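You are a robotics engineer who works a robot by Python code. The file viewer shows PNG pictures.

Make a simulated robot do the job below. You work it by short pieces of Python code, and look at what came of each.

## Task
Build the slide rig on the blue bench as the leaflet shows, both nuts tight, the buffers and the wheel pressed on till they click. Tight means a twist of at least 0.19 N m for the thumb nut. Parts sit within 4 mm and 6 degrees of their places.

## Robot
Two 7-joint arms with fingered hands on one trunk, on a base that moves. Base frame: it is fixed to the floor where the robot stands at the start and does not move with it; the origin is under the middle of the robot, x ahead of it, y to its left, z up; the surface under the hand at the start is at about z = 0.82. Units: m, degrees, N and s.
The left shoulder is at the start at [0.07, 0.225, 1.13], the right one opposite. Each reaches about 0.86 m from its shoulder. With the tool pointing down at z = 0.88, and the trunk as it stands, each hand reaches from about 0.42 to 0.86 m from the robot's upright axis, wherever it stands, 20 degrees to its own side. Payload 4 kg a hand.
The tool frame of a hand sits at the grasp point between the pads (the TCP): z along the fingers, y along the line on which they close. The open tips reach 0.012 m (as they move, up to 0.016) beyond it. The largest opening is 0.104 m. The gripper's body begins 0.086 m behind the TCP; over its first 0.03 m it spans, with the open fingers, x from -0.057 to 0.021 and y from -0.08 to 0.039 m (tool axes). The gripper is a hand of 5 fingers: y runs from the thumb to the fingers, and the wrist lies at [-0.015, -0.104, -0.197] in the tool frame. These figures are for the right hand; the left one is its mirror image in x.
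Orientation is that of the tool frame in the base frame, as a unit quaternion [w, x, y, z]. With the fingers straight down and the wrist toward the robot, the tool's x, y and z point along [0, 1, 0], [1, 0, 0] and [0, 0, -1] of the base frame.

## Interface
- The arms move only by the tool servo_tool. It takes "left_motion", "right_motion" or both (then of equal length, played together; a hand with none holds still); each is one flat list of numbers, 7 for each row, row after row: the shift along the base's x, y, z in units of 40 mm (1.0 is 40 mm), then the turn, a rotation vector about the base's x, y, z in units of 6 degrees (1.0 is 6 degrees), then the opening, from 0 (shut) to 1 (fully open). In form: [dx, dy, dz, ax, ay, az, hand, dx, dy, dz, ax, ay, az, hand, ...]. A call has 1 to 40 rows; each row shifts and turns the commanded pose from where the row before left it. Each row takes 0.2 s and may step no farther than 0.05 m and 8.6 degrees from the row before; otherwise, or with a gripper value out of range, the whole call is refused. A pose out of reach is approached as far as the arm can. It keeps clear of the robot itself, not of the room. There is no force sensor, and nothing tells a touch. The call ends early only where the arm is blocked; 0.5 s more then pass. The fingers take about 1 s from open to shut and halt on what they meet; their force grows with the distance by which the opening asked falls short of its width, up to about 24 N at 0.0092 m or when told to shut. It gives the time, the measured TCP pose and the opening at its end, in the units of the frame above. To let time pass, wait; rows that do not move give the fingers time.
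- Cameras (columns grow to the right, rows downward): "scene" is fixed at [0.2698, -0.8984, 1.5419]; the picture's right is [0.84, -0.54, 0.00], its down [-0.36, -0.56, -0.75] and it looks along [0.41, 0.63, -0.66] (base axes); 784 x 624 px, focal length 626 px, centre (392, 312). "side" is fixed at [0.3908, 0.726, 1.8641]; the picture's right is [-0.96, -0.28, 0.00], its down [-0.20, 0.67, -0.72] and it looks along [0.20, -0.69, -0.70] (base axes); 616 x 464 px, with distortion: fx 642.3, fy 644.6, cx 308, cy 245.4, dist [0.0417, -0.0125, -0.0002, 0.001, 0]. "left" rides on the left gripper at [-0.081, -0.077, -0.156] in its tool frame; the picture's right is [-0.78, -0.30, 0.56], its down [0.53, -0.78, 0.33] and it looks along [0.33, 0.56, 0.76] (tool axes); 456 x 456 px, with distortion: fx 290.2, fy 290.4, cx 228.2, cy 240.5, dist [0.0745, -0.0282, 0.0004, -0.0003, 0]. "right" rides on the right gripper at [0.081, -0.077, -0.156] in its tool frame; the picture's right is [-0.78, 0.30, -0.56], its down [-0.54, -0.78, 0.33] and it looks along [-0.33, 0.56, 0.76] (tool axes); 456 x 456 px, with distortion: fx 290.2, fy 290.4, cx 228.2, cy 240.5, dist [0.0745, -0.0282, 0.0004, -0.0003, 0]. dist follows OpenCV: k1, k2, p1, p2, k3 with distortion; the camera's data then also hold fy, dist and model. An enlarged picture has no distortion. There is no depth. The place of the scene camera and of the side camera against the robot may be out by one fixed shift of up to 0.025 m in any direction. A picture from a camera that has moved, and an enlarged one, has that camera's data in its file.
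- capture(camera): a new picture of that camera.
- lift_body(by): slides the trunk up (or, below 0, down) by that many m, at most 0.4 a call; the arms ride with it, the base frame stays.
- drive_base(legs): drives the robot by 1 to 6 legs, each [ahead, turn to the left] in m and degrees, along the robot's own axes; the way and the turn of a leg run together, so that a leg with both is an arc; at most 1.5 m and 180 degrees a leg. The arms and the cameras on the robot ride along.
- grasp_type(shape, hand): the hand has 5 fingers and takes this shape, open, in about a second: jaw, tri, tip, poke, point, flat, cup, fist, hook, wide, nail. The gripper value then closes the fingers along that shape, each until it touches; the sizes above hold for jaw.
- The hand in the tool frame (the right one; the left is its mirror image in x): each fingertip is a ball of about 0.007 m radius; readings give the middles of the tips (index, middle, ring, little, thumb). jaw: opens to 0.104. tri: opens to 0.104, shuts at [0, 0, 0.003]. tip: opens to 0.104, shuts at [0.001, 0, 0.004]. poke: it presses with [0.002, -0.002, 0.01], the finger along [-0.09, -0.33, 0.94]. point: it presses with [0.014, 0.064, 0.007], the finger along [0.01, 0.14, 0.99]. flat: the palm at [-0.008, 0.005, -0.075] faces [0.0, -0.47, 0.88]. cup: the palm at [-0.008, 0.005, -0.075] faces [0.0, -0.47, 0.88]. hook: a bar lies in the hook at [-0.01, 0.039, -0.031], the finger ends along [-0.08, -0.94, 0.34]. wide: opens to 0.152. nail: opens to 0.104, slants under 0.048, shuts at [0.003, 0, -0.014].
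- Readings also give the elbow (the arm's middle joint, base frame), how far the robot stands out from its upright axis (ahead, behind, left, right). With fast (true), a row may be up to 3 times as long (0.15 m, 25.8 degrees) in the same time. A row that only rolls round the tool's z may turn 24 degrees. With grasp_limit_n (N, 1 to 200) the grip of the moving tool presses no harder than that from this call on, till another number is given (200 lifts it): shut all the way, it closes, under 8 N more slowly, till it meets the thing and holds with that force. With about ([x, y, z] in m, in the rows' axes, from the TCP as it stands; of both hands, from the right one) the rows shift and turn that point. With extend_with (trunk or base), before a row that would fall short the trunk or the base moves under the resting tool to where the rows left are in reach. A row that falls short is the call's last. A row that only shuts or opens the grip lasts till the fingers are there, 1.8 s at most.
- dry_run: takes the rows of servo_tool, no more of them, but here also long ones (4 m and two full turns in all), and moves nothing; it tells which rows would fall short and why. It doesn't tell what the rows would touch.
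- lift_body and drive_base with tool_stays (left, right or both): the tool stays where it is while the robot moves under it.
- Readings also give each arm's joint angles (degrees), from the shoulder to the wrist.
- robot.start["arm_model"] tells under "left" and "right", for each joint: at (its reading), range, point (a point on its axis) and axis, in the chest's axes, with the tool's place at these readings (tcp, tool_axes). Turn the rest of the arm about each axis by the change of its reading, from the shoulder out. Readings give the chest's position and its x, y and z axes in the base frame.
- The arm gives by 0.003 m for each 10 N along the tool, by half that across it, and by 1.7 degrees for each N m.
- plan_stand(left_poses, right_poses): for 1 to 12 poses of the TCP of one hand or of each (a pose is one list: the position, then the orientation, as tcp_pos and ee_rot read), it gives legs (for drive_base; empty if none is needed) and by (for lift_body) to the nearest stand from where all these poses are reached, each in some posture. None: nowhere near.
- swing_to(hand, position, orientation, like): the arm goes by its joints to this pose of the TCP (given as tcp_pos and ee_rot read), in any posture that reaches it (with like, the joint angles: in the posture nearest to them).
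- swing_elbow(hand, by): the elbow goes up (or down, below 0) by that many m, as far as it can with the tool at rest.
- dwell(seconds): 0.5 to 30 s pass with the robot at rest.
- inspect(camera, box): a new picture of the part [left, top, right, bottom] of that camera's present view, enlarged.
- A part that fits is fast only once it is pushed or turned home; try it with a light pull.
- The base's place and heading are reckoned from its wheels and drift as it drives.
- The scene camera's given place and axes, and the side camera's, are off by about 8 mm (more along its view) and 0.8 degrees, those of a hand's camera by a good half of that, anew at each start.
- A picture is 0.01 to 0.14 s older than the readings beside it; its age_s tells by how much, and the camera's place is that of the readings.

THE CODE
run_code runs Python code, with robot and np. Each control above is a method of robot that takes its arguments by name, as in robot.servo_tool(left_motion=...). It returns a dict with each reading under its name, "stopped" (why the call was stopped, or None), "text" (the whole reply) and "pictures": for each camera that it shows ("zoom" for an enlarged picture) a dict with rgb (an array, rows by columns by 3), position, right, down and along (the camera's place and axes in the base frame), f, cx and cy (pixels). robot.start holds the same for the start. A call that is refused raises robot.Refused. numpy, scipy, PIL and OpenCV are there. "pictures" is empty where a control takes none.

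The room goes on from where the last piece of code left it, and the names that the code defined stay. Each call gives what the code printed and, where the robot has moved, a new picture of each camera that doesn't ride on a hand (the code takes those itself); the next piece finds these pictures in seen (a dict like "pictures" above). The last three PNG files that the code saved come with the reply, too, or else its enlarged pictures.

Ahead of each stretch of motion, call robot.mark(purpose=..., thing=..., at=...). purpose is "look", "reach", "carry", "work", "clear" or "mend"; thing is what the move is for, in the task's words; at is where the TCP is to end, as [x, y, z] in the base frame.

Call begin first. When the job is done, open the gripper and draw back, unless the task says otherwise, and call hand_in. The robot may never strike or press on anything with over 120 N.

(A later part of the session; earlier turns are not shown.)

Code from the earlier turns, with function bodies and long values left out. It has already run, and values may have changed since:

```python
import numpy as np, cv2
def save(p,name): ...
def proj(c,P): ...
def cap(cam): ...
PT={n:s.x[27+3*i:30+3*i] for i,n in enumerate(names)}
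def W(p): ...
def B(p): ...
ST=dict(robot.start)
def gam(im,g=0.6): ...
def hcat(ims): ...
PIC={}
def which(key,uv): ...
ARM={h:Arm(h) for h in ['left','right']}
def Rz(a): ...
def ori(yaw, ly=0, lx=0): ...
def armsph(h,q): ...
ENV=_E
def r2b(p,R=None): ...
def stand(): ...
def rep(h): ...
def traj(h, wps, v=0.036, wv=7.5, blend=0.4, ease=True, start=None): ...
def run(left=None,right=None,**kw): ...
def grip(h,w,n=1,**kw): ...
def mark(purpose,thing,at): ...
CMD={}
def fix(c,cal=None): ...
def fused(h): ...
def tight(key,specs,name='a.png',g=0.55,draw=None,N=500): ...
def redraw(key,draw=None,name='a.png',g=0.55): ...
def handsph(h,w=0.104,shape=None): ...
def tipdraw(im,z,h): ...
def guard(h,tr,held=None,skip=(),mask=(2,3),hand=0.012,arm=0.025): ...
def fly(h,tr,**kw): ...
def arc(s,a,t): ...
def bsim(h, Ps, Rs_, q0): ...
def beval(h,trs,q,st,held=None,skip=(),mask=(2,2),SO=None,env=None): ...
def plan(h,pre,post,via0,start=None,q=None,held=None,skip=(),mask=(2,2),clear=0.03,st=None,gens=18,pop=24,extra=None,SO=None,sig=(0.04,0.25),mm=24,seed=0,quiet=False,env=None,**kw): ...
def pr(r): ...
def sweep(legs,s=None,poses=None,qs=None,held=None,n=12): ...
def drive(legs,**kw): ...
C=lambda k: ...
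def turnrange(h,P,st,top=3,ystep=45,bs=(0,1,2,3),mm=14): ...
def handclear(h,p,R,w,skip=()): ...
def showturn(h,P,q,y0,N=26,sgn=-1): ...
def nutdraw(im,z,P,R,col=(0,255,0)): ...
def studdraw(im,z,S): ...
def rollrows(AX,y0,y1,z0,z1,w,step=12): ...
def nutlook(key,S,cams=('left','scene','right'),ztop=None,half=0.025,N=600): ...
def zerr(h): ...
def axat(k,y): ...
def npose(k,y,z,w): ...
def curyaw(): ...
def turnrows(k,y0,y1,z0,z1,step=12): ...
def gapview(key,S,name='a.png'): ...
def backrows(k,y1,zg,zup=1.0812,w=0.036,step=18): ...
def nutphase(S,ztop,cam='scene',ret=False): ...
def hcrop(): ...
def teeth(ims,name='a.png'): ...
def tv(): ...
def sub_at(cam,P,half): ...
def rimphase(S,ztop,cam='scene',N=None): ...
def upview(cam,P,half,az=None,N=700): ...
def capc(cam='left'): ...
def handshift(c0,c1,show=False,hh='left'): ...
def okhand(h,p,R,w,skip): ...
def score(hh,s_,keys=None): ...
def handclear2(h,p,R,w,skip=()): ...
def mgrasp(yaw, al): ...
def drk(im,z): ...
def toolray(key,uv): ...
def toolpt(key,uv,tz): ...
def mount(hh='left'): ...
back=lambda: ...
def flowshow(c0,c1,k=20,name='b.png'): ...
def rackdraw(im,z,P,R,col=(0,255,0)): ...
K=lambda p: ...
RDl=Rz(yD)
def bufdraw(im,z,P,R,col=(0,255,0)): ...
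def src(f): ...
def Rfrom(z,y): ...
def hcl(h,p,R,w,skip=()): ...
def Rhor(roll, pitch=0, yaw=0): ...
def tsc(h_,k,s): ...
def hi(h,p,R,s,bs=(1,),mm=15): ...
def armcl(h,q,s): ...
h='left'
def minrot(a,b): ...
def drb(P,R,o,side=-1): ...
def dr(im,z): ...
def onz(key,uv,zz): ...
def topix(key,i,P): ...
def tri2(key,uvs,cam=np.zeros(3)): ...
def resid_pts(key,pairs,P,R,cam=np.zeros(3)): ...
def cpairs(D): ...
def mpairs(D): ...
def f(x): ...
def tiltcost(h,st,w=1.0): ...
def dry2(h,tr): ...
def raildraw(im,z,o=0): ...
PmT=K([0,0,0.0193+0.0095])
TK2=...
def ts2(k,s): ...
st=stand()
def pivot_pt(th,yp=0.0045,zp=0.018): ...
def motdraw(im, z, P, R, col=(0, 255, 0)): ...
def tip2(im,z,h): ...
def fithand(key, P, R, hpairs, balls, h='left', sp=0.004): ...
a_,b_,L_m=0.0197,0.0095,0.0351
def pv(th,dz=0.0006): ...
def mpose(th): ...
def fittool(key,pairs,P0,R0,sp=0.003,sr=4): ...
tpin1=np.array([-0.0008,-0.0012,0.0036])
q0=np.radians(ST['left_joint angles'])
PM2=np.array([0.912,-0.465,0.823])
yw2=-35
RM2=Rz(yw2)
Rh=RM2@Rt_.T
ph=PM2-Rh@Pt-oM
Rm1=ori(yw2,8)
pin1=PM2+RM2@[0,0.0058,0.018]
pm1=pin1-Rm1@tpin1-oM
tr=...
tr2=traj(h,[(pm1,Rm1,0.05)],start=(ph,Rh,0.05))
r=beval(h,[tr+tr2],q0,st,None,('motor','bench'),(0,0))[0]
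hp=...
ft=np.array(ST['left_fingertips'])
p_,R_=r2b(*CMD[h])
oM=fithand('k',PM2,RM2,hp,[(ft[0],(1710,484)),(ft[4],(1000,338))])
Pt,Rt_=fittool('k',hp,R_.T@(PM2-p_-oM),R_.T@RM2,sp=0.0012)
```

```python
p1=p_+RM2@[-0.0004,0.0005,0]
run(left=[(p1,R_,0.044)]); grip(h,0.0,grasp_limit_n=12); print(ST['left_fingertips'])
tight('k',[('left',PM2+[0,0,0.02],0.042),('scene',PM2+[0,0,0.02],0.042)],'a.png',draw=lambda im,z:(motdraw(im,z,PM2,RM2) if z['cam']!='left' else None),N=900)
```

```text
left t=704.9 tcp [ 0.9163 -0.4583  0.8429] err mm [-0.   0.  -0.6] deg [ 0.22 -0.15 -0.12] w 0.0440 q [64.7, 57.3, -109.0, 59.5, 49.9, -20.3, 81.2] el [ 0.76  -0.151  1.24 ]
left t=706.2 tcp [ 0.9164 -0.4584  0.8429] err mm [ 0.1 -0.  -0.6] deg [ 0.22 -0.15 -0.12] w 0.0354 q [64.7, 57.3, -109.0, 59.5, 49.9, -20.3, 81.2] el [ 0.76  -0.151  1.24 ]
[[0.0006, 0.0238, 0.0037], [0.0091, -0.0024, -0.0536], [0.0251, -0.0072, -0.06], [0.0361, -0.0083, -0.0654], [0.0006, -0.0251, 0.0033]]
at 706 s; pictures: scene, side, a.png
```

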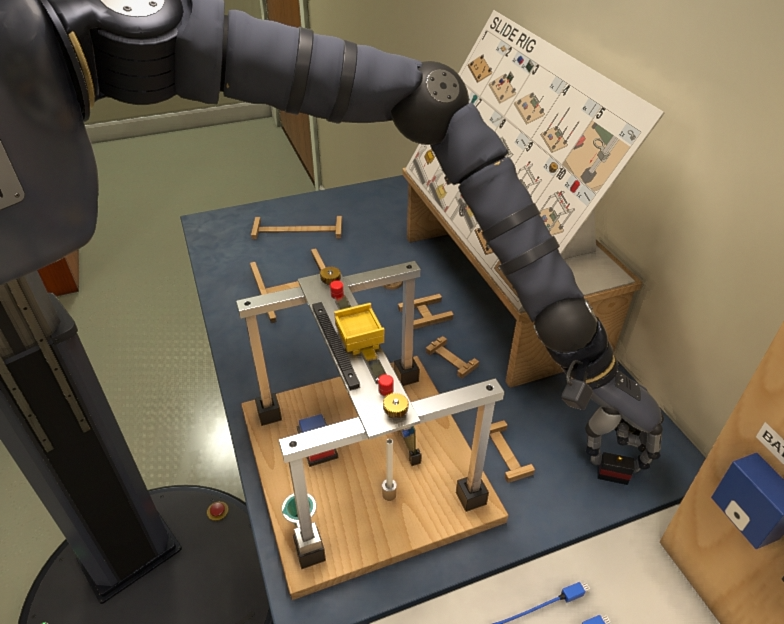

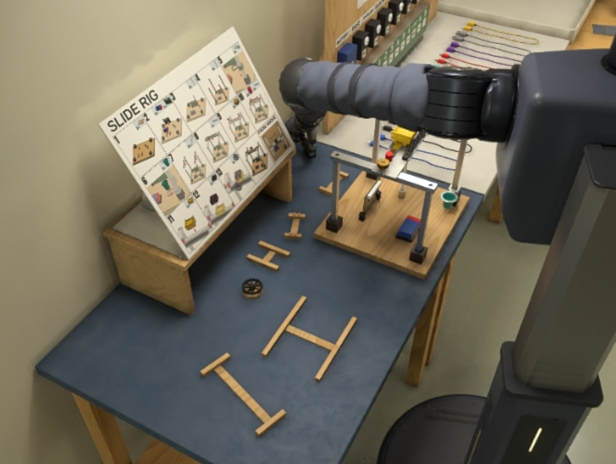

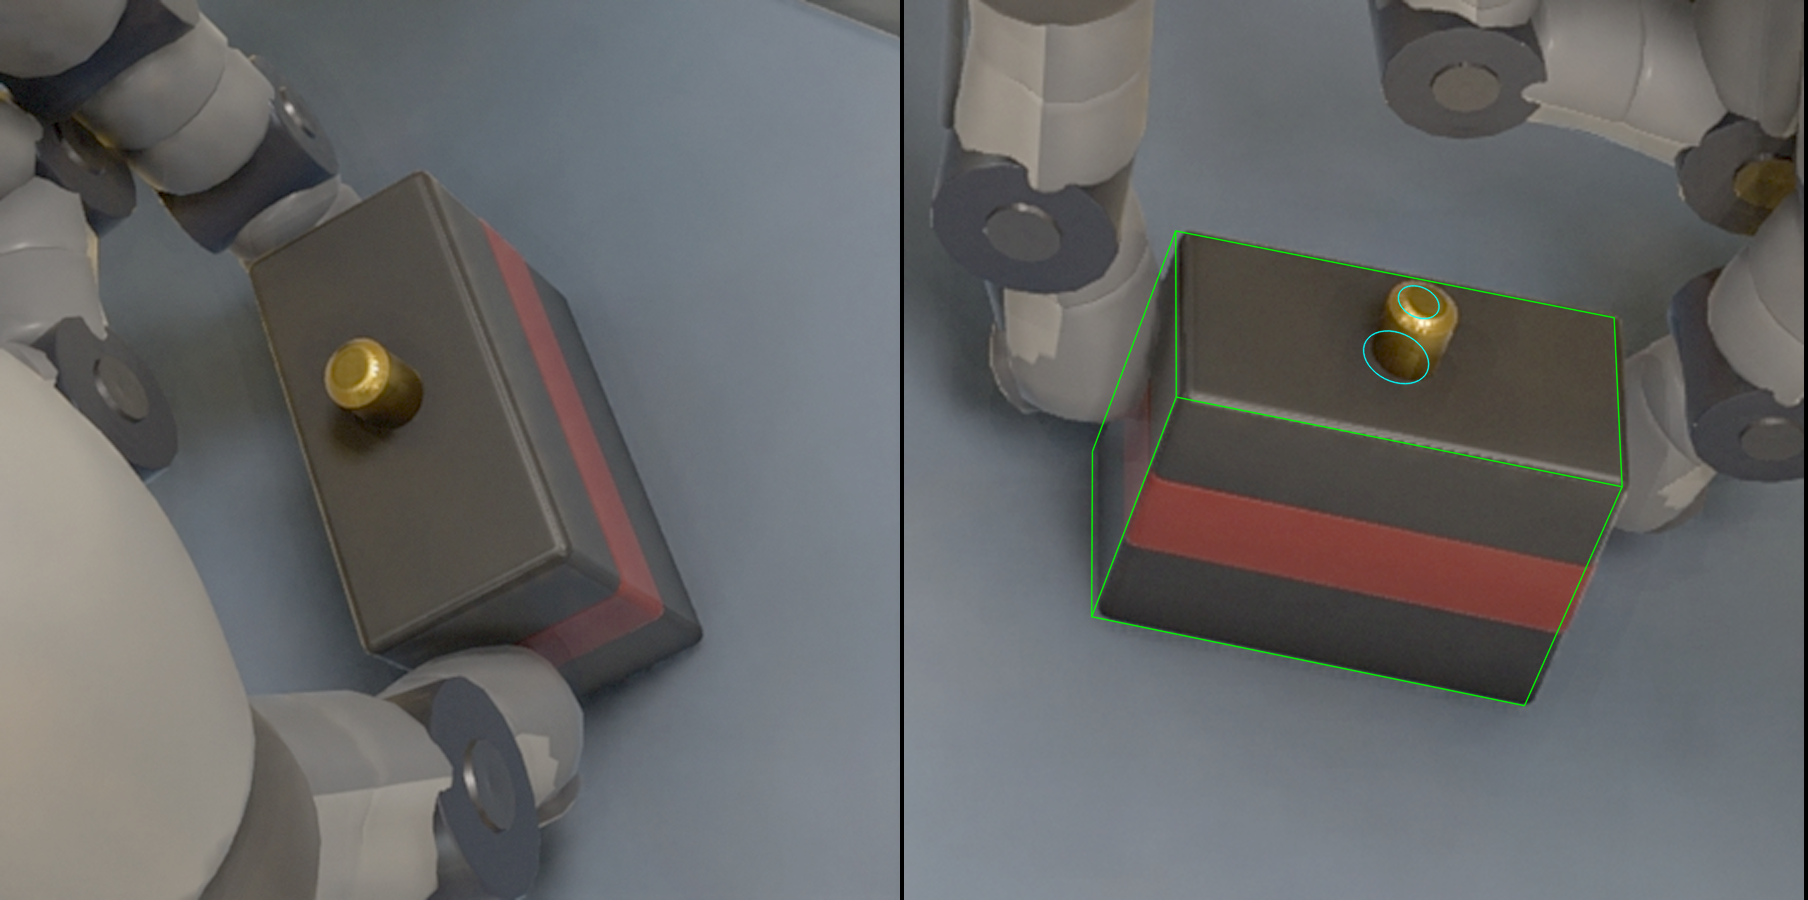

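```python
hp=[((a_,b_,L_m),(247,266)),((a_,-b_,L_m),(423,169)),((-a_,-b_,L_m),(568,550)),((-a_,b_,L_m),(367,653)),((a_,-b_,0),(566,296)),((-a_,-b_,0),(705,638)),((0,0,0.0436),(348,370))]
ft=np.array(ST['left_fingertips']); p_,R_=r2b(*CMD[h])
Pt,Rt_=fittool('k',hp,Pt+[0,0.0006,0],Rt_,sp=0.001); print('pads in motor frame',((ft[[0,4]]-Pt)@Rt_*1000).round(1),'shaft in tool',Rt_[:,2].round(3))
PIC['mo3']=PIC['k']
HM=np.array([list(Pt+Rt_@[x,0,z])+[0.0115] for x in (-0.012,0,0.012) for z in (0.008,0.018,0.028)]+[list(Pt+Rt_@[0,0,0.04])+[0.004]])
RmT=RDl@np.array([[0,0,-1],[-1,0,0],[0,1,0]],float); print(np.linalg.det(RmT))
PmR=K([0.0176,0,0.0288]); RhT=RmT@Rt_.T; phT=PmR-RhT@Pt; print(phT,RhT[:,2].round(2),RhT[:,1].round(2))
TK2['m82']=('left',[(phT,RhT)])
sA=stand()
for legs in ([(0,45),(-0.14,0)],[(0,55),(-0.13,0)],[(0,65),(-0.12,0)],[(0,70),(-0.13,-12)],[(0,85),(-0.135,-32)],[(0,55),(-0.10,0)]):
    s=sA[:3]
    for a,t in legs: s=arc(s,a,t)
    s=tuple(s)+(sA[3],); print(legs,np.round(s,3),{k:round(ts2(k,s),2) for k in ('m82','wh','w180','r90')})
```

```text
tool fit d [-1.   0.3 -0.1] [ 0.2 -0.2  0.6] sd [0.3 0.4 0.6] [0.4 0.4 0.4] rms 0.45
pads in motor frame [[ 24.2   7.4  17.5]
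 [-24.7   7.5  17.5]] shaft in tool [-0.128  0.006 -0.992]
0.9999999999999997
[ 0.6012 -0.3267  1.0959] [ 0.99  0.   -0.13] [ 0. -1. -0.]
[(0, 45), (-0.14, 0)] [  0.086  -0.034 -24.803   1.329] {'m82': np.float64(1.36), 'wh': np.float64(2.6), 'w180': np.float64(1.28), 'r90': np.float64(1.54)}
[(0, 55), (-0.13, 0)] [  0.088  -0.059 -14.803   1.329] {'m82': np.float64(1.13), 'wh': np.float64(2.34), 'w180': np.float64(1.08), 'r90': np.float64(1.8)}
[(0, 65), (-0.12, 0)] [ 0.094 -0.082 -4.803  1.329] {'m82': np.float64(0.87), 'wh': np.float64(1.85), 'w180': np.float64(0.86), 'r90': np.float64(1.93)}
[(0, 70), (-0.13, -12)] [  0.084  -0.079 -11.803   1.329] {'m82': np.float64(1.14), 'wh': np.float64(2.24), 'w180': np.float64(1.1), 'r90': np.float64(1.82)}
[(0, 85), (-0.135, -32)] [  0.08   -0.091 -16.803   1.329] {'m82': np.float64(1.4), 'wh': np.float64(2.56), 'w180': np.float64(1.35), 'r90': np.float64(1.82)}
[(0, 55), (-0.1, 0)] [  0.117  -0.067 -14.803   1.329] {'m82': np.float64(1.12), 'wh': np.float64(2.5), 'w180': np.float64(1.08), 'r90': np.float64(1.84)}
at 706 s; pictures: none, as the robot has not moved
```

```python
CAMP={c:B(fix(dict(cap(c),cam=c))['position']) for c in ('scene','side')}; print(CAMP)
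def bodyS(h,q,s,w=0.04,shape=None):
    c=np.r_[s[0],s[1],s[3]]; Rb=Rz(s[2]); t_,R,_,_=ARM[h].fk(q); H=handsph(h,w,shape); A=armsph(h,q)
    return np.r_[np.c_[c+(t_+H[:,:3]@R.T)@Rb.T,H[:,3]],np.c_[c+A[:,:3]@Rb.T,A[:,3]]]
def los(S,P,cam,near=0.05):
    d=CAMP[cam]-P; L=np.linalg.norm(d); d/=L; al=(S[:,:3]-P)@d; dd=np.linalg.norm(np.cross(S[:,:3]-P,d),axis=1)-S[:,3]
    return round(np.where((al>near)&(al<L),dd,1).min()*1000)
def simdrive(h,q,p,R,legs,s0,n=14):
    cur=s0[:3]; Ps=[];Rs=[];SS=[]
    for a,t in legs:
        for f in np.linspace(0,1,n+1)[1:]:
            s=tuple(arc(cur,a*f,t*f))+(s0[3],); Ps.append((p-np.r_[s[0],s[1],s[3]])@Rz(s[2])); Rs.append(Rz(s[2]).T@R); SS.append(s)
        cur=arc(cur,a,t)
    Q,E=bsim(h,np.array(Ps)[None],np.array(Rs)[None],q); Q=Q[0]; lim=ARM[h].lim
    m=np.degrees(np.minimum(Q-lim[:,0],lim[:,1]-Q)).min(); cl=min(armcl(h,qq,s)[0][0] for qq,s in zip(Q[::2],SS[::2]))
    return Q,SS[-1],m,cl,E.max()*1000
q0=np.radians(ST['left_joint angles']); out=[]
for legs in ([(0,45),(-0.14,0)],[(0,85),(-0.135,-32)]):
  for pS_,RS_ in (((0.72,-0.38,1.17),ori(-60,-15)),((0.70,-0.36,1.17),ori(-75,-25)),((0.76,-0.38,1.17),ori(-70,-30)),((0.68,-0.38,1.17),ori(-50,-20))):
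    pS_=np.array(pS_)
    t1=traj(h,[(p_+[0,0,0.03],R_,0.0,0.018),(np.array([0.90,-0.45,1.0]),ori(-40,0),0.0),(np.array([0.84,-0.42,1.14]),ori(-50,-10),0.0),(pS_,RS_,0.0)])
    r1=beval(h,[t1],q0,sA,HM,('motor',),(3,0))[0]
    Q,sF,m,cl,e=simdrive(h,r1['Q'][-1],pS_,RS_,legs,sA)
    t2=traj(h,[(phT+[0.005,0,0.055],ori(-90,-65),0.0),(phT+[0,0,0.03],RhT,0.0),(phT+[0,0,0.014],RhT,0.0,0.012)],start=(pS_,RS_,0.04))
    r2=beval(h,[t2],Q[-1],sF,HM,('motor',),(0,3))[0]; S=bodyS(h,r2['Q'][-1],sF)
    print(legs,pS_,'lift m%d h%d a%d'%(r1['m'],r1['hand']*1000,r1['arm']*1000),'| drive m%d cl%d e%.1f'%(m,cl,e),np.degrees(Q[-1]).round().astype(int).tolist(),'| m%d h%d a%d b%d'%(r2['m'],r2['hand']*1000,r2['arm']*1000,r2['body']*1000),np.degrees(r2['Q'][-1]).round().astype(int).tolist(),'los',los(S,PmT,'scene'),los(S,PmT,'side'))
  sweep(legs)
```

```text
{'scene': array([ 0.4539, -0.8155,  1.5509]), 'side': array([0.2326, 0.7967, 1.8797])}
[(0, 45), (-0.14, 0)] [ 0.72 -0.38  1.17] lift m21 h62 a35 | drive m14 cl203 e0.0 [95, 0, -93, 50, 71, -59, 16] | m19 h22 a80 b80 [94, -1, -128, 101, 1, -86, 42] los 17 -25
[(0, 45), (-0.14, 0)] [ 0.7  -0.36  1.17] lift m13 h60 a35 | drive m5 cl203 e0.0 [96, 8, -95, 68, 66, -56, 11] | m22 h22 a80 b80 [91, 2, -124, 101, -2, -86, 38] los 17 -36
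[(0, 45), (-0.14, 0)] [ 0.76 -0.38  1.17] lift m23 h63 a35 | drive m15 cl202 e0.0 [94, -1, -95, 46, 64, -54, 3] | m22 h21 a80 b80 [91, 2, -124, 101, -2, -86, 38] los 17 -36
[(0, 45), (-0.14, 0)] [ 0.68 -0.38  1.17] lift m13 h62 a35 | drive m11 cl212 e0.0 [96, -3, -95, 58, 61, -70, 36] | m17 h21 a80 b80 [96, -2, -129, 101, 2, -86, 44] los 17 -19
sweep {'left': (-40, 'leaflet', np.float64(0.83)), 'right': (231, 'bench', np.float64(1.0))} [  0.086  -0.034 -24.803]
[(0, 85), (-0.135, -32)] [ 0.72 -0.38  1.17] lift m21 h62 a35 | drive m-19 cl207 e0.0 [94, -2, -91, 52, 72, -58, 12] | m22 h22 a80 b80 [91, 2, -125, 105, -7, -83, 38] los 17 -40
[(0, 85), (-0.135, -32)] [ 0.7  -0.36  1.17] lift m13 h60 a35 | drive m-9 cl207 e0.0 [95, 6, -94, 69, 68, -54, 6] | m25 h22 a80 b80 [88, 4, -122, 105, -9, -82, 34] los 17 -21
[(0, 85), (-0.135, -32)] [ 0.76 -0.38  1.17] lift m23 h63 a35 | drive m-21 cl206 e0.0 [93, -4, -93, 49, 65, -53, -1] | m25 h21 a80 b80 [88, 4, -121, 105, -9, -82, 33] los 17 -20
[(0, 85), (-0.135, -32)] [ 0.68 -0.38  1.17] lift m13 h62 a35 | drive m-20 cl217 e0.0 [96, -4, -94, 62, 61, -68, 33] | m19 h21 a80 b80 [94, 0, -127, 105, -5, -83, 41] los 17 -31
sweep {'left': (-40, 'leaflet', np.float64(0.25)), 'right': (17, 'barR', np.float64(1.0))} [  0.08   -0.091 -16.803]
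at 706 s; pictures: none, as the robot has not moved
```

```python
pS_=np.array([0.74,-0.38,1.17]); RS_=ori(-65,-22)
t1=traj(h,[(p_+[0,0,0.03],R_,0.0,0.018),(np.array([0.90,-0.45,1.0]),ori(-40,0),0.0),(np.array([0.845,-0.42,1.14]),ori(-52,-11),0.0),(pS_,RS_,0.0)])
def mcrop(): 
    z=robot.inspect(camera='left',box=[190,150,350,310])['pictures']['zoom']; return cv2.resize(gam(z['rgb'],0.55),(640,640),interpolation=cv2.INTER_CUBIC)
c0=mcrop()
mark('carry','motor',phT)
fly(h,t1,held=HM,skip=('motor',),mask=(3,0)); ENV.pop('motor'); print(ST['left_fingertips'])
c1=mcrop(); save(hcat([c0,c1]),'a.png')
Q,sF,m,cl,e=simdrive(h,np.radians(ST['left_joint angles']),pS_,RS_,[(0,45),(-0.14,0)],stand()); print(m,cl,e,np.degrees(Q[::4]).round().astype(int).tolist())
```

```text
left t=709.8 tcp [ 0.7388 -0.3809  1.1693] err mm [-1.2 -0.9 -0.7] deg [-0.19 -0.22  0.18] w 0.0354 q [104.9, 81.6, -99.9, 131.2, 53.0, -85.6, 47.8] el [ 0.774 -0.03   1.347]
left reading-cmd [-0.3  0.  -0.7] [-0.19 -0.21  0.18]
[[0.0006, 0.0238, 0.0037], [0.0092, -0.0022, -0.0592], [0.0249, -0.0054, -0.0642], [0.0371, -0.0063, -0.071], [0.0006, -0.0251, 0.0033]]
15.163381446930993 203 0.0003167404571982837 [[104, 76, -100, 129, 54, -84, 48], [102, 55, -99, 119, 55, -80, 49], [100, 36, -98, 107, 56, -76, 46], [99, 17, -96, 94, 58, -71, 40], [98, 11, -95, 83, 60, -67, 33], [97, 8, -95, 73, 62, -63, 26], [95, 4, -94, 60, 65, -60, 17]]
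at 710 s; pictures: scene, side, a.png
```

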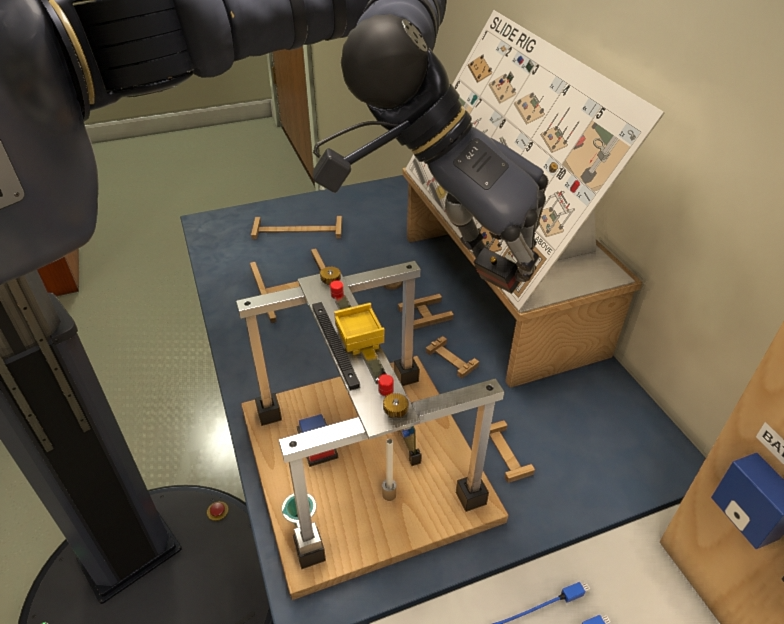

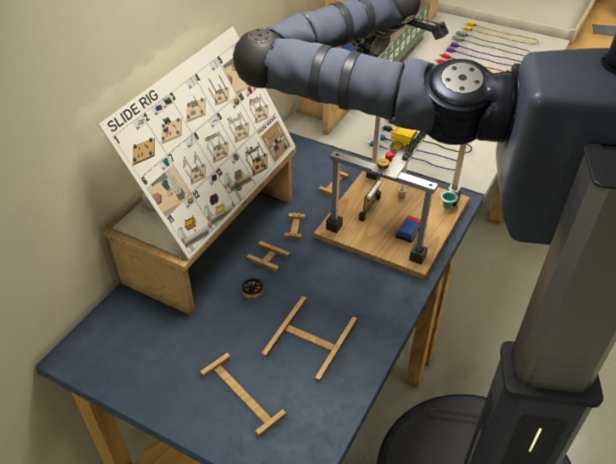

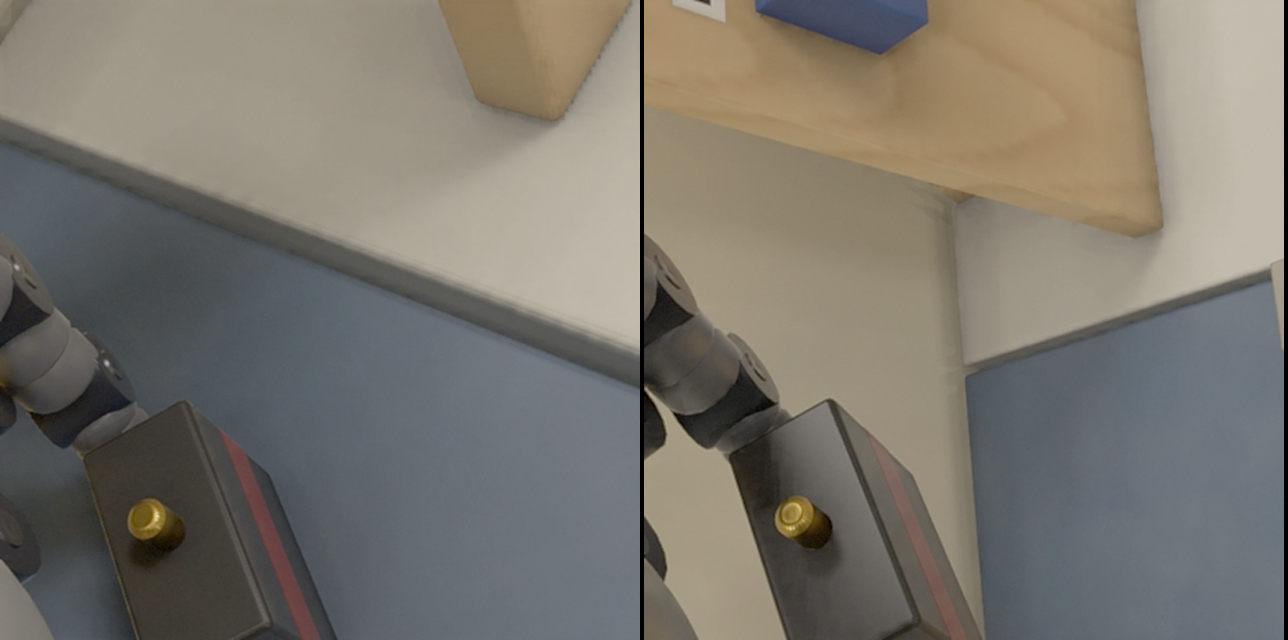

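```python
drive([(0,45),(-0.14,0)],tool_stays='left'); rep(h); rep('right'); st=stand(); print(ST['text'][:300])
c2=mcrop(); save(hcat([c1,c2]),'a.png')
Ph_,Rh_=r2b(*CMD[h]); Pm_=Ph_+Rh_@Pt; Rm_=Rh_@Rt_
tight('k',[('scene',Pm_+Rm_@[0,0,0.02],0.045),('side',Pm_+Rm_@[0,0,0.02],0.045)],'b.png',draw=lambda im,z:motdraw(im,z,Pm_,Rm_),N=800)
save(gam(cap('left')['rgb'],0.6),'c.png')
```

```text
None
[  0.0902  -0.0377 -24.1823   1.3285]
left t=719.8 tcp [ 0.748  -0.3761  1.1694] err mm [-0.2 -0.2 -0. ] deg [0. 0. 0.] w 0.0354 q [94.4, -1.2, -93.1, 46.8, 68.3, -57.1, 8.4] el [ 0.533 -0.018  1.351]
right t=719.8 tcp [ 0.1447 -0.5689  1.0143] err mm [ 0.6 -0.6 -0.2] deg [0. 0. 0.] w 0.0343 q [-33.5, 34.1, 46.2, 79.1, 129.8, -89.2, -16.3] el [-0.141 -0.395  1.098]
time: 719.8
left_tcp_pos: [0.6402, -0.5401, 1.1694]
left_ee_rot: [-0.024, 0.975, 0.108, 0.191]
left_grip_width: 0.0354
left_shape: tip
left_fingertips: [[0.0006, 0.0238, 0.0037], [0.0092, -0.0022, -0.0592], [0.0253, -0.0044, -0.0648], [0.0371, -0.0063, -0.071], [0.0006, -0.0251, 0.0033]]
left_joint
at 720 s; pictures: scene, side, a.png, b.png, c.png
```

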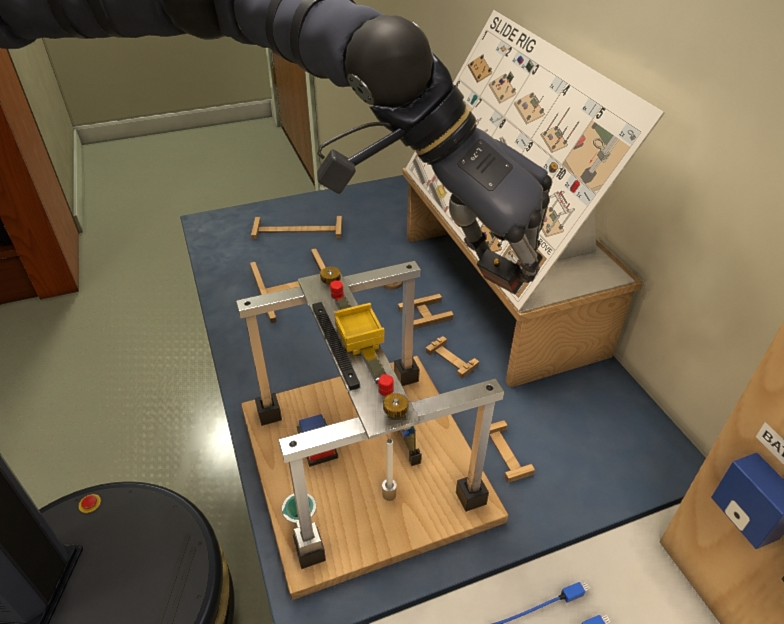

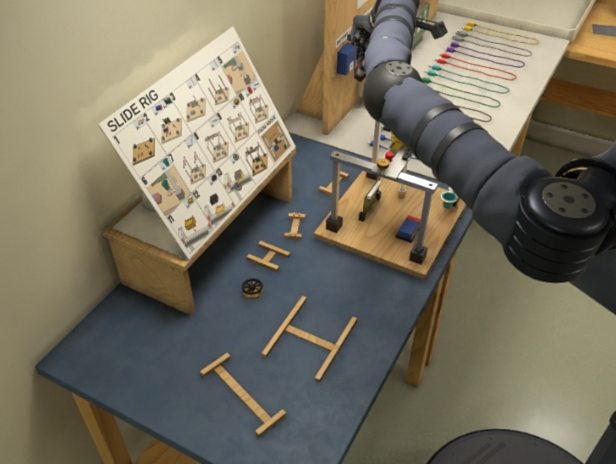

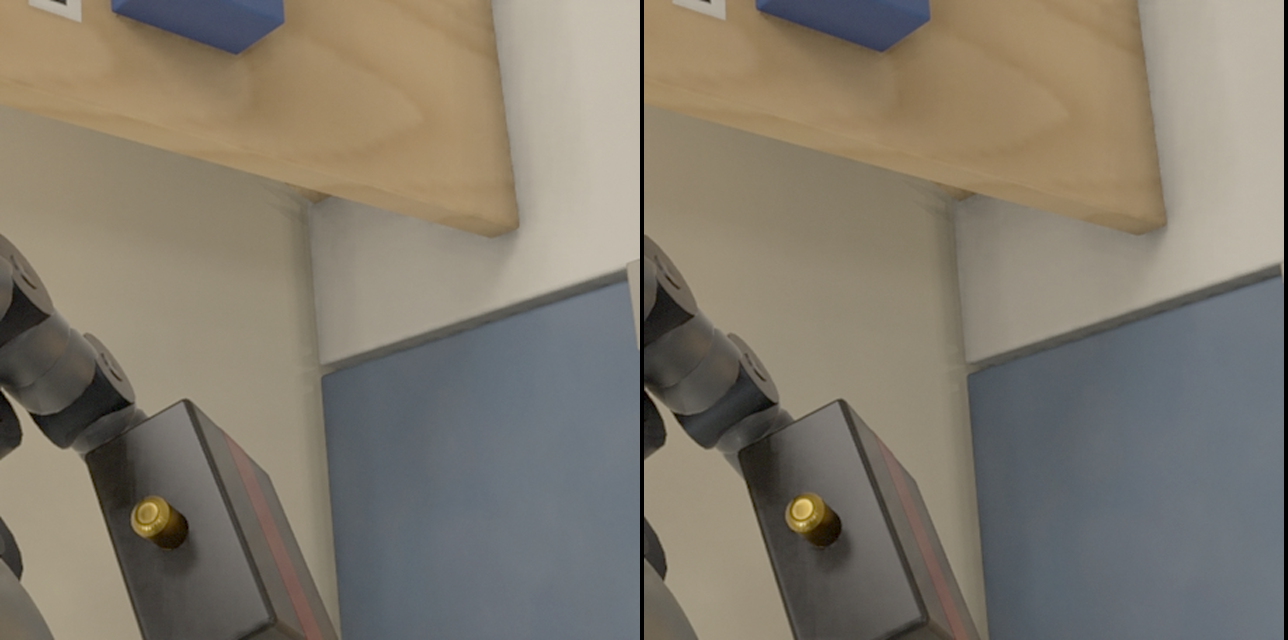

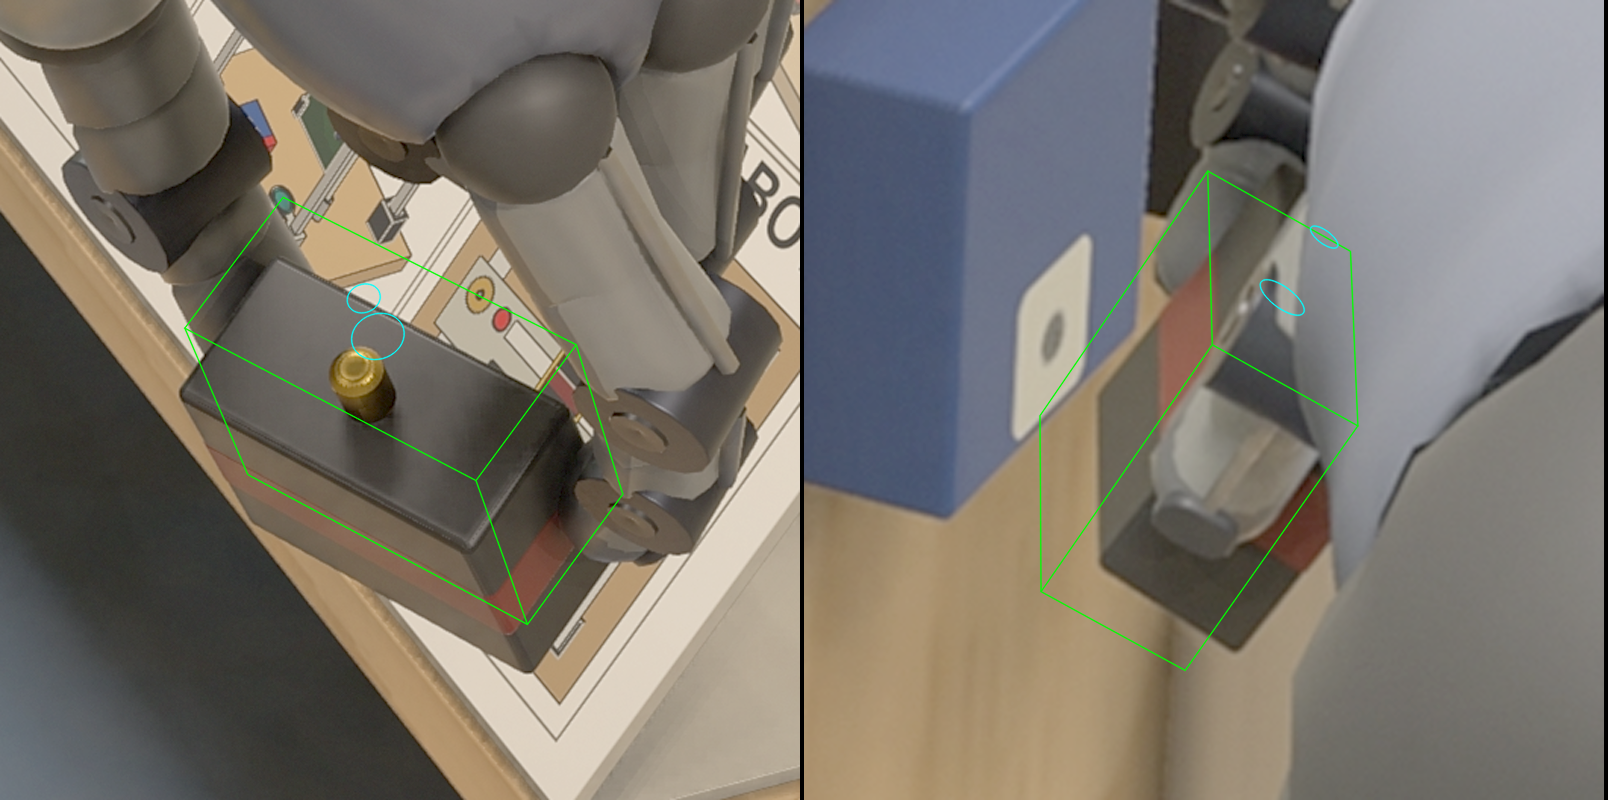

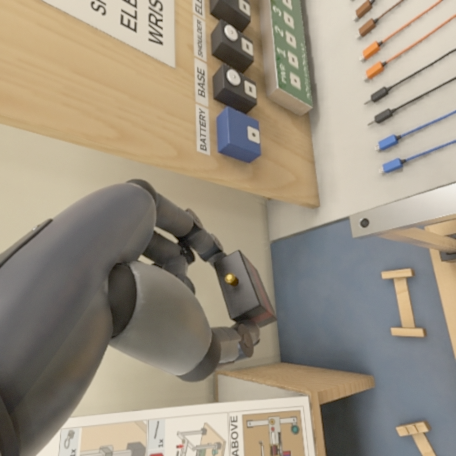

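```python
PIC['kf']=PIC['k']
tight('k',[('left',Pm_+Rm_@[0,0,0.02],0.04)],'a.png',N=900)
tight('k2',[('left',C('c0_fr') if 'c0_fr' in PT else np.array([0.7105,-0.4376,1.057]),0.03)],'b.png',N=600)
print([k for k in PT][:60])
```

```text
['b_fl', 'b_fr', 'b_nl', 'b_nr', 'bar1_hf', 'bar2_hf', 'cFL_fl', 'cFL_fr', 'cFL_nl', 'cFL_nr', 'cFR_fl', 'cFR_fr', 'cFR_nl', 'cFR_nr', 'cNL_fl', 'cNL_fr', 'cNL_nl', 'cNL_nr', 'cNR_fl', 'cNR_fr', 'cNR_nl', 'cNR_nr', 'cup', 'deck_fl', 'deck_fr', 'deck_hf', 'deck_hn', 'deck_nl', 'deck_nr', 'nutA', 'nutB', 'pcb_fl', 'pcb_fr', 'pcb_nl', 'pcb_nr', 'rack_l', 'rack_r', 'shaft', 'wheel', 'wsock']
at 720 s; pictures: a.png, b.png
```

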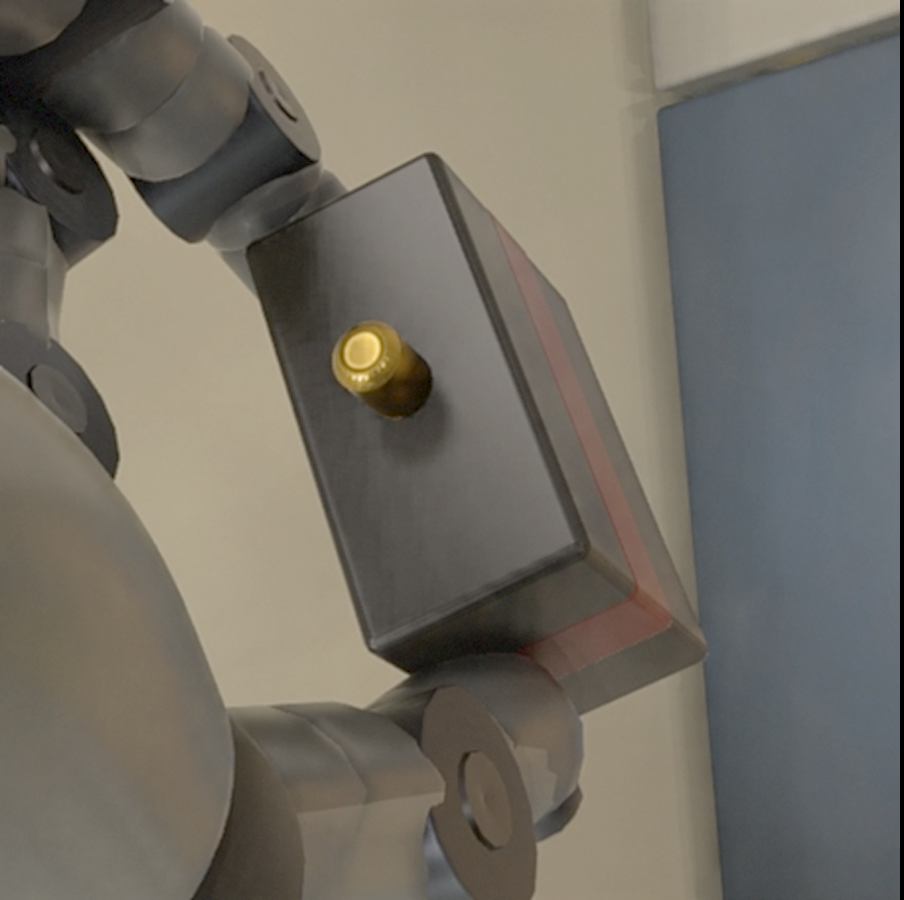

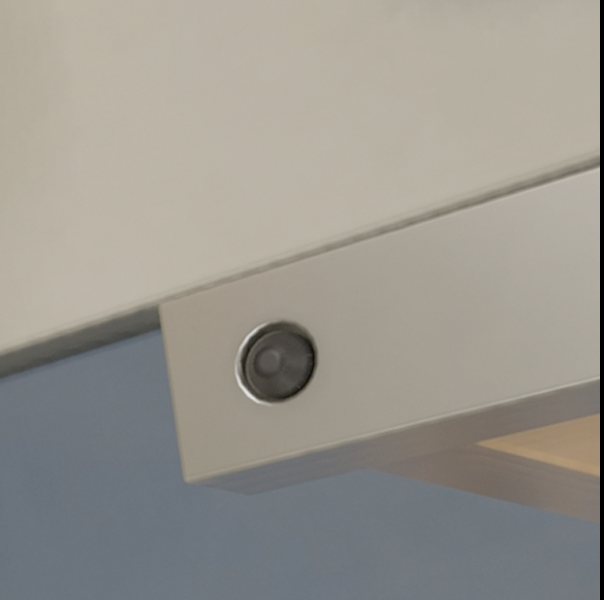

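```python
import inspect as _i
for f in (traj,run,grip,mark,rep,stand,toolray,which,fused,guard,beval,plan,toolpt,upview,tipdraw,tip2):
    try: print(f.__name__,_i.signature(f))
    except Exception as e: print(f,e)
print(Pt,Rt_)
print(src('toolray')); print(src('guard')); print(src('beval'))
def tooldraw(im,z,P,R):
    p_,R_=r2b(*CMD[h])
    motdraw(im,z,p_+R_@P,R_@R)
redraw('k',name='a.png')
print([ (z['cam'],z['rgb'].shape,x) for z,x in PIC['k']])
print([ (z['cam'],z['rgb'].shape,x) for z,x in PIC['kf']])
print([ (z['cam'],z['rgb'].shape,x) for z,x in PIC['k2']])
redraw('kf',name='b.png'); redraw('k2',name='c.png')
```

```text
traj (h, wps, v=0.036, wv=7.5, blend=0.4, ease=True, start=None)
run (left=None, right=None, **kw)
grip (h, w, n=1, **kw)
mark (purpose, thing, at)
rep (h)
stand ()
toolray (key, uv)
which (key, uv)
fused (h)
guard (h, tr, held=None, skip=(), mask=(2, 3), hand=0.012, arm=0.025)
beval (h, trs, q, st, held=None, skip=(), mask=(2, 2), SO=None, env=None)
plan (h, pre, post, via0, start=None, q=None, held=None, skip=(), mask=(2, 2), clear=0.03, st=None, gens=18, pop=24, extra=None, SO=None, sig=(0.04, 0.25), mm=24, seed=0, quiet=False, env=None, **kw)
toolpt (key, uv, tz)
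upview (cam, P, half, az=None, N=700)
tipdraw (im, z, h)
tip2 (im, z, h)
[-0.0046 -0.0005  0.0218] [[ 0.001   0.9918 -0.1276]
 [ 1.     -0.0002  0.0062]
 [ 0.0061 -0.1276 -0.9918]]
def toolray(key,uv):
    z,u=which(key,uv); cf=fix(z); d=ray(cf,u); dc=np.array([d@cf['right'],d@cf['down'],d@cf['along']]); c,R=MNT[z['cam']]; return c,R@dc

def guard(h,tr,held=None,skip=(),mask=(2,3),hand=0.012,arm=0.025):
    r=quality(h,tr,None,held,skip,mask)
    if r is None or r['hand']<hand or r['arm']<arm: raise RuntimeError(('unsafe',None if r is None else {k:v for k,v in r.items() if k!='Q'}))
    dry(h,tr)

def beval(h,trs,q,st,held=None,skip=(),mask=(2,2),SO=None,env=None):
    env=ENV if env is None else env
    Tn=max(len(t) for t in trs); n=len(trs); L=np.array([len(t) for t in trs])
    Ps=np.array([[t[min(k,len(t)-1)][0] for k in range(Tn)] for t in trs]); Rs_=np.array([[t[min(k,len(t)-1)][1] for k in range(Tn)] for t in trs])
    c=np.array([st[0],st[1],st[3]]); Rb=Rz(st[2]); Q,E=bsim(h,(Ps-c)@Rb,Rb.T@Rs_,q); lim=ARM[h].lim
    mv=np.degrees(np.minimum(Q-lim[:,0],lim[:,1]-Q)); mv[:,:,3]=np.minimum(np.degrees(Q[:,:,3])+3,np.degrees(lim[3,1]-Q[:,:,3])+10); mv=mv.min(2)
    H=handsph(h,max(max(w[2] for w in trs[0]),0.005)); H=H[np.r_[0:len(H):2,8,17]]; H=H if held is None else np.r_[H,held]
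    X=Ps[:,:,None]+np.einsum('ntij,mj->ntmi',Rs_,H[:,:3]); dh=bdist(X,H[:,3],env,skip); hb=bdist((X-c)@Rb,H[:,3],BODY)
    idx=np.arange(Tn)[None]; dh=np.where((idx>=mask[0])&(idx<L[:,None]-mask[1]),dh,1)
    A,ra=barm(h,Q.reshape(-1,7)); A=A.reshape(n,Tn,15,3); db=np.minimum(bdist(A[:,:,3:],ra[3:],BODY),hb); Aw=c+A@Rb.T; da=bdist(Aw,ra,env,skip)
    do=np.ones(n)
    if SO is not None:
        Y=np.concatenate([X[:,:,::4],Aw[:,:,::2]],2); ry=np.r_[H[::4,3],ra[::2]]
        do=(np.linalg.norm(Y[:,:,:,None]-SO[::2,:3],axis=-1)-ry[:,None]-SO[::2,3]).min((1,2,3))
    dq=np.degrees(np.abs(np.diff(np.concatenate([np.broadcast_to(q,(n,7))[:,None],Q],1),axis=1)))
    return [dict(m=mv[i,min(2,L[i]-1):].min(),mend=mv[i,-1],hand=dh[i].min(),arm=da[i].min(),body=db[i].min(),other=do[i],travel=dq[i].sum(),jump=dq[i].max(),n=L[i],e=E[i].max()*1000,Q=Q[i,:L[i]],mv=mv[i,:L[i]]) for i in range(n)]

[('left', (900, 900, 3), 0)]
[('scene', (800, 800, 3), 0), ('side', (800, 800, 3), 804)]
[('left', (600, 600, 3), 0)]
at 720 s; pictures: a.png, b.png, c.png
```

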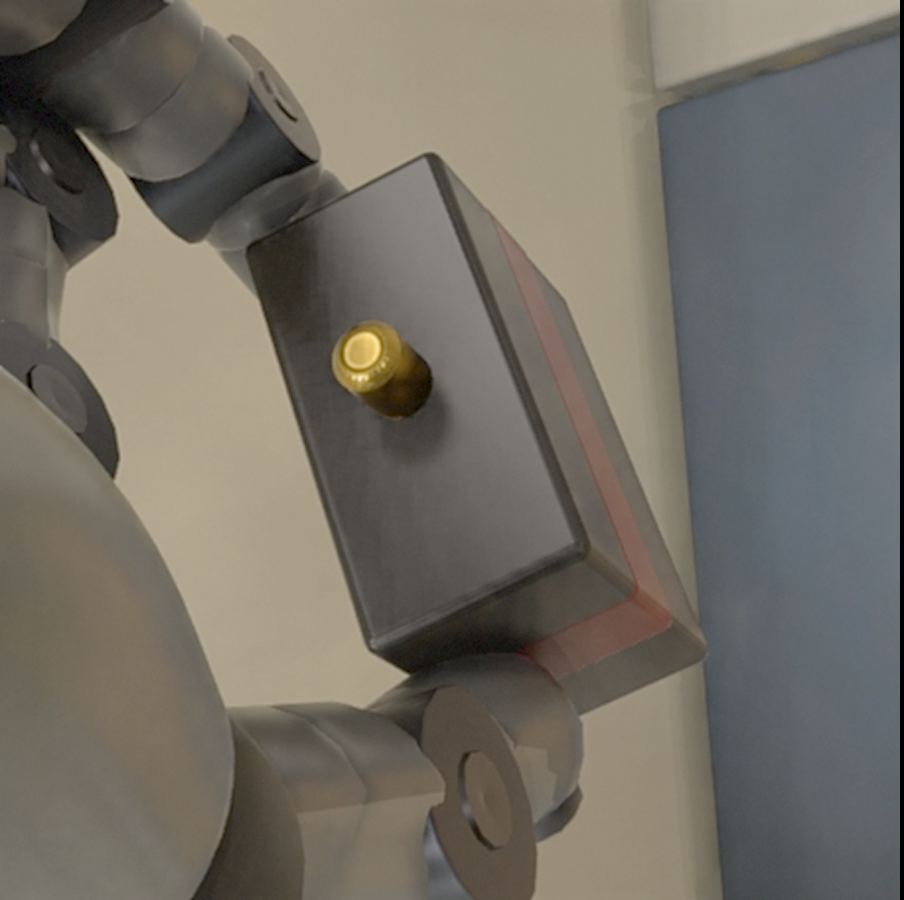

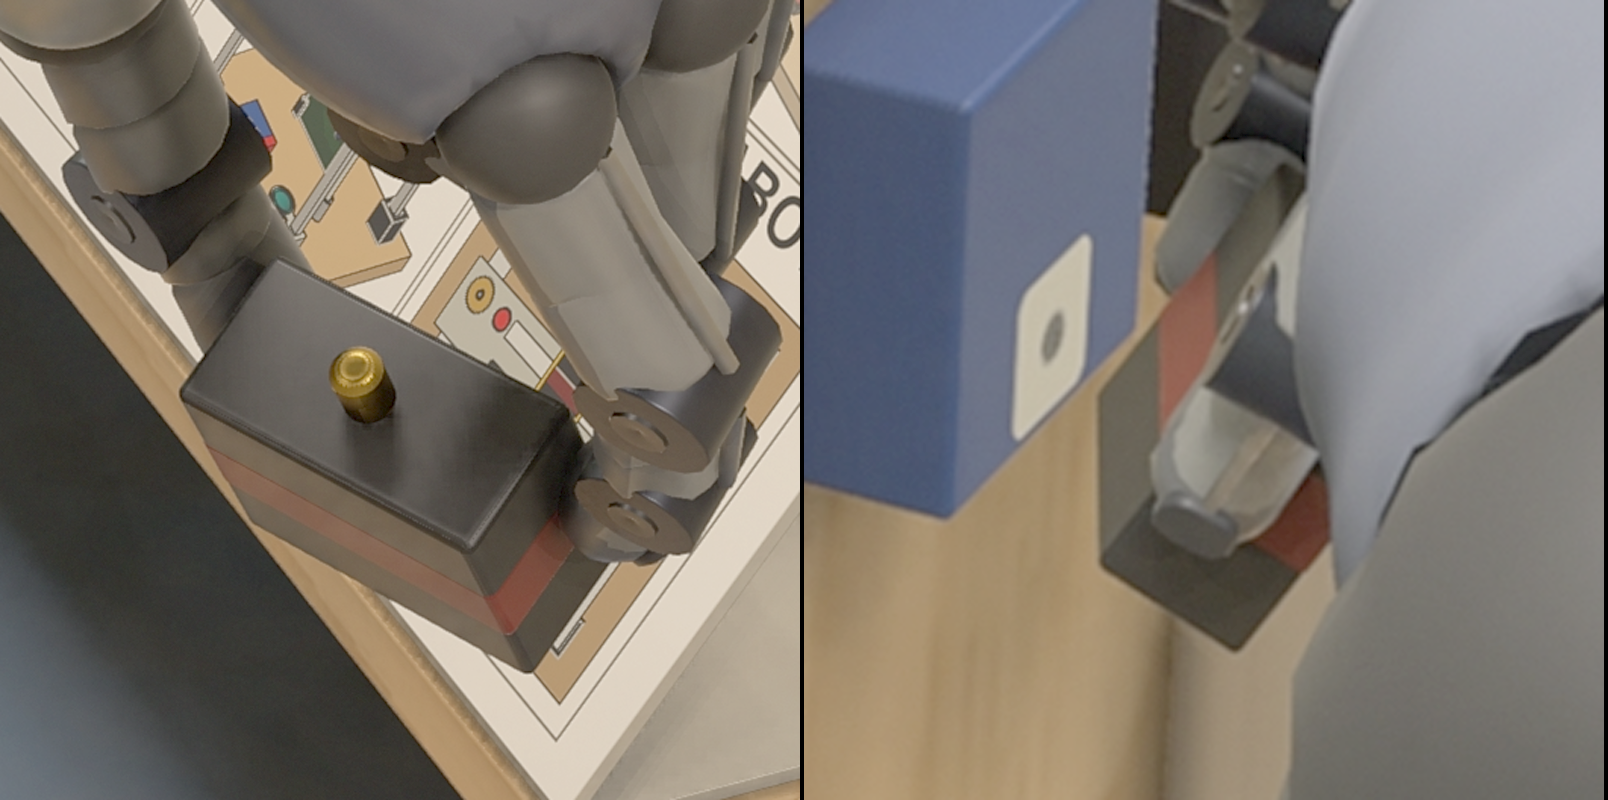

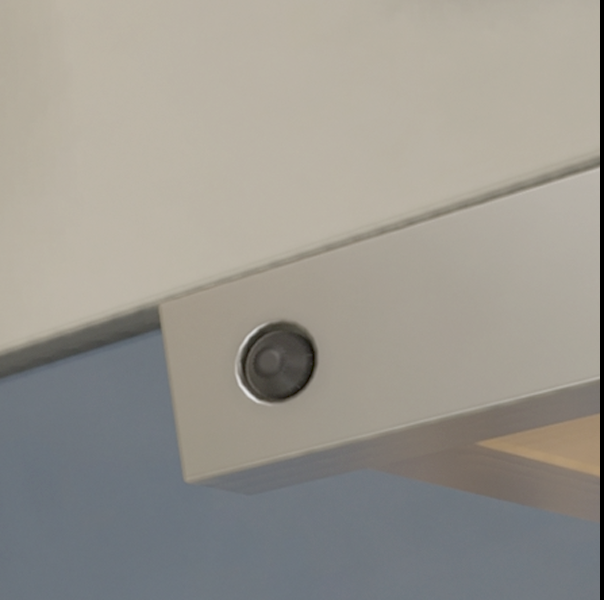

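```python
a,b,L=a_,b_,L_m
hp=[((a,b,L),(245,248)),((a,-b,L),(432,151)),((-a,-b,L),(586,552)),((-a,b,L),(368,650)),((a,-b,0),(567,300)),((-a,-b,0),(710,655)),((0,0,0.0436),(363,350))]
Pt1,Rt1=fittool('k',hp,Pt,Rt_)
print(Pt1,Rt1)
p_,R_=r2b(*CMD[h]); Pm=p_+R_@Pt1; Rm=R_@Rt1
print(Pm,Rm)
redraw('kf',lambda im,z: motdraw(im,z,Pm,Rm),name='b.png')
for X in [(a,b,L),(a,-b,L),(-a,-b,L),(-a,b,L),(a,b,0),(a,-b,0),(-a,-b,0),(-a,b,0),(0,0,0.0436)]:
    print(X,[ (proj(fix(z),W(Pm+Rm@np.array(X)))[0]+[x,0]).round(0) for z,x in PIC['kf']])
```

```text
tool fit d [ 0.5 -0.3  1.1] [ 1.1  3.3 -0. ] sd [0.4 0.5 0.9] [0.4 0.4 0.4] rms 0.38
[-0.004  -0.0009  0.0229] [[ 0.0021  0.9829 -0.184 ]
 [ 0.9997  0.0025  0.0245]
 [ 0.0245 -0.184  -0.9826]]
[ 0.7522 -0.3729  1.1468] [[ 0.4447  0.7593 -0.4751]
 [-0.8953  0.3605 -0.2617]
 [-0.0274  0.5418  0.8401]]
(0.0197, 0.0095, 0.0351) [array([571., 362.]), array([1215.,  183.])]
(0.0197, -0.0095, 0.0351) [array([472., 502.]), array([1352.,  271.])]
(-0.0197, -0.0095, 0.0351) [array([181., 346.]), array([1362.,  440.])]
(-0.0197, 0.0095, 0.0351) [array([277., 210.]), array([1223.,  352.])]
(0.0197, 0.0095, 0) [array([623., 494.]), array([1032.,  422.])]
(0.0197, -0.0095, 0) [array([529., 628.]), array([1168.,  507.])]
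(-0.0197, -0.0095, 0) [array([249., 475.]), array([1175.,  679.])]
(-0.0197, 0.0095, 0) [array([341., 346.]), array([1036.,  592.])]
(0, 0, 0.0436) [array([358., 320.]), array([1334.,  252.])]
at 720 s; pictures: b.png
```

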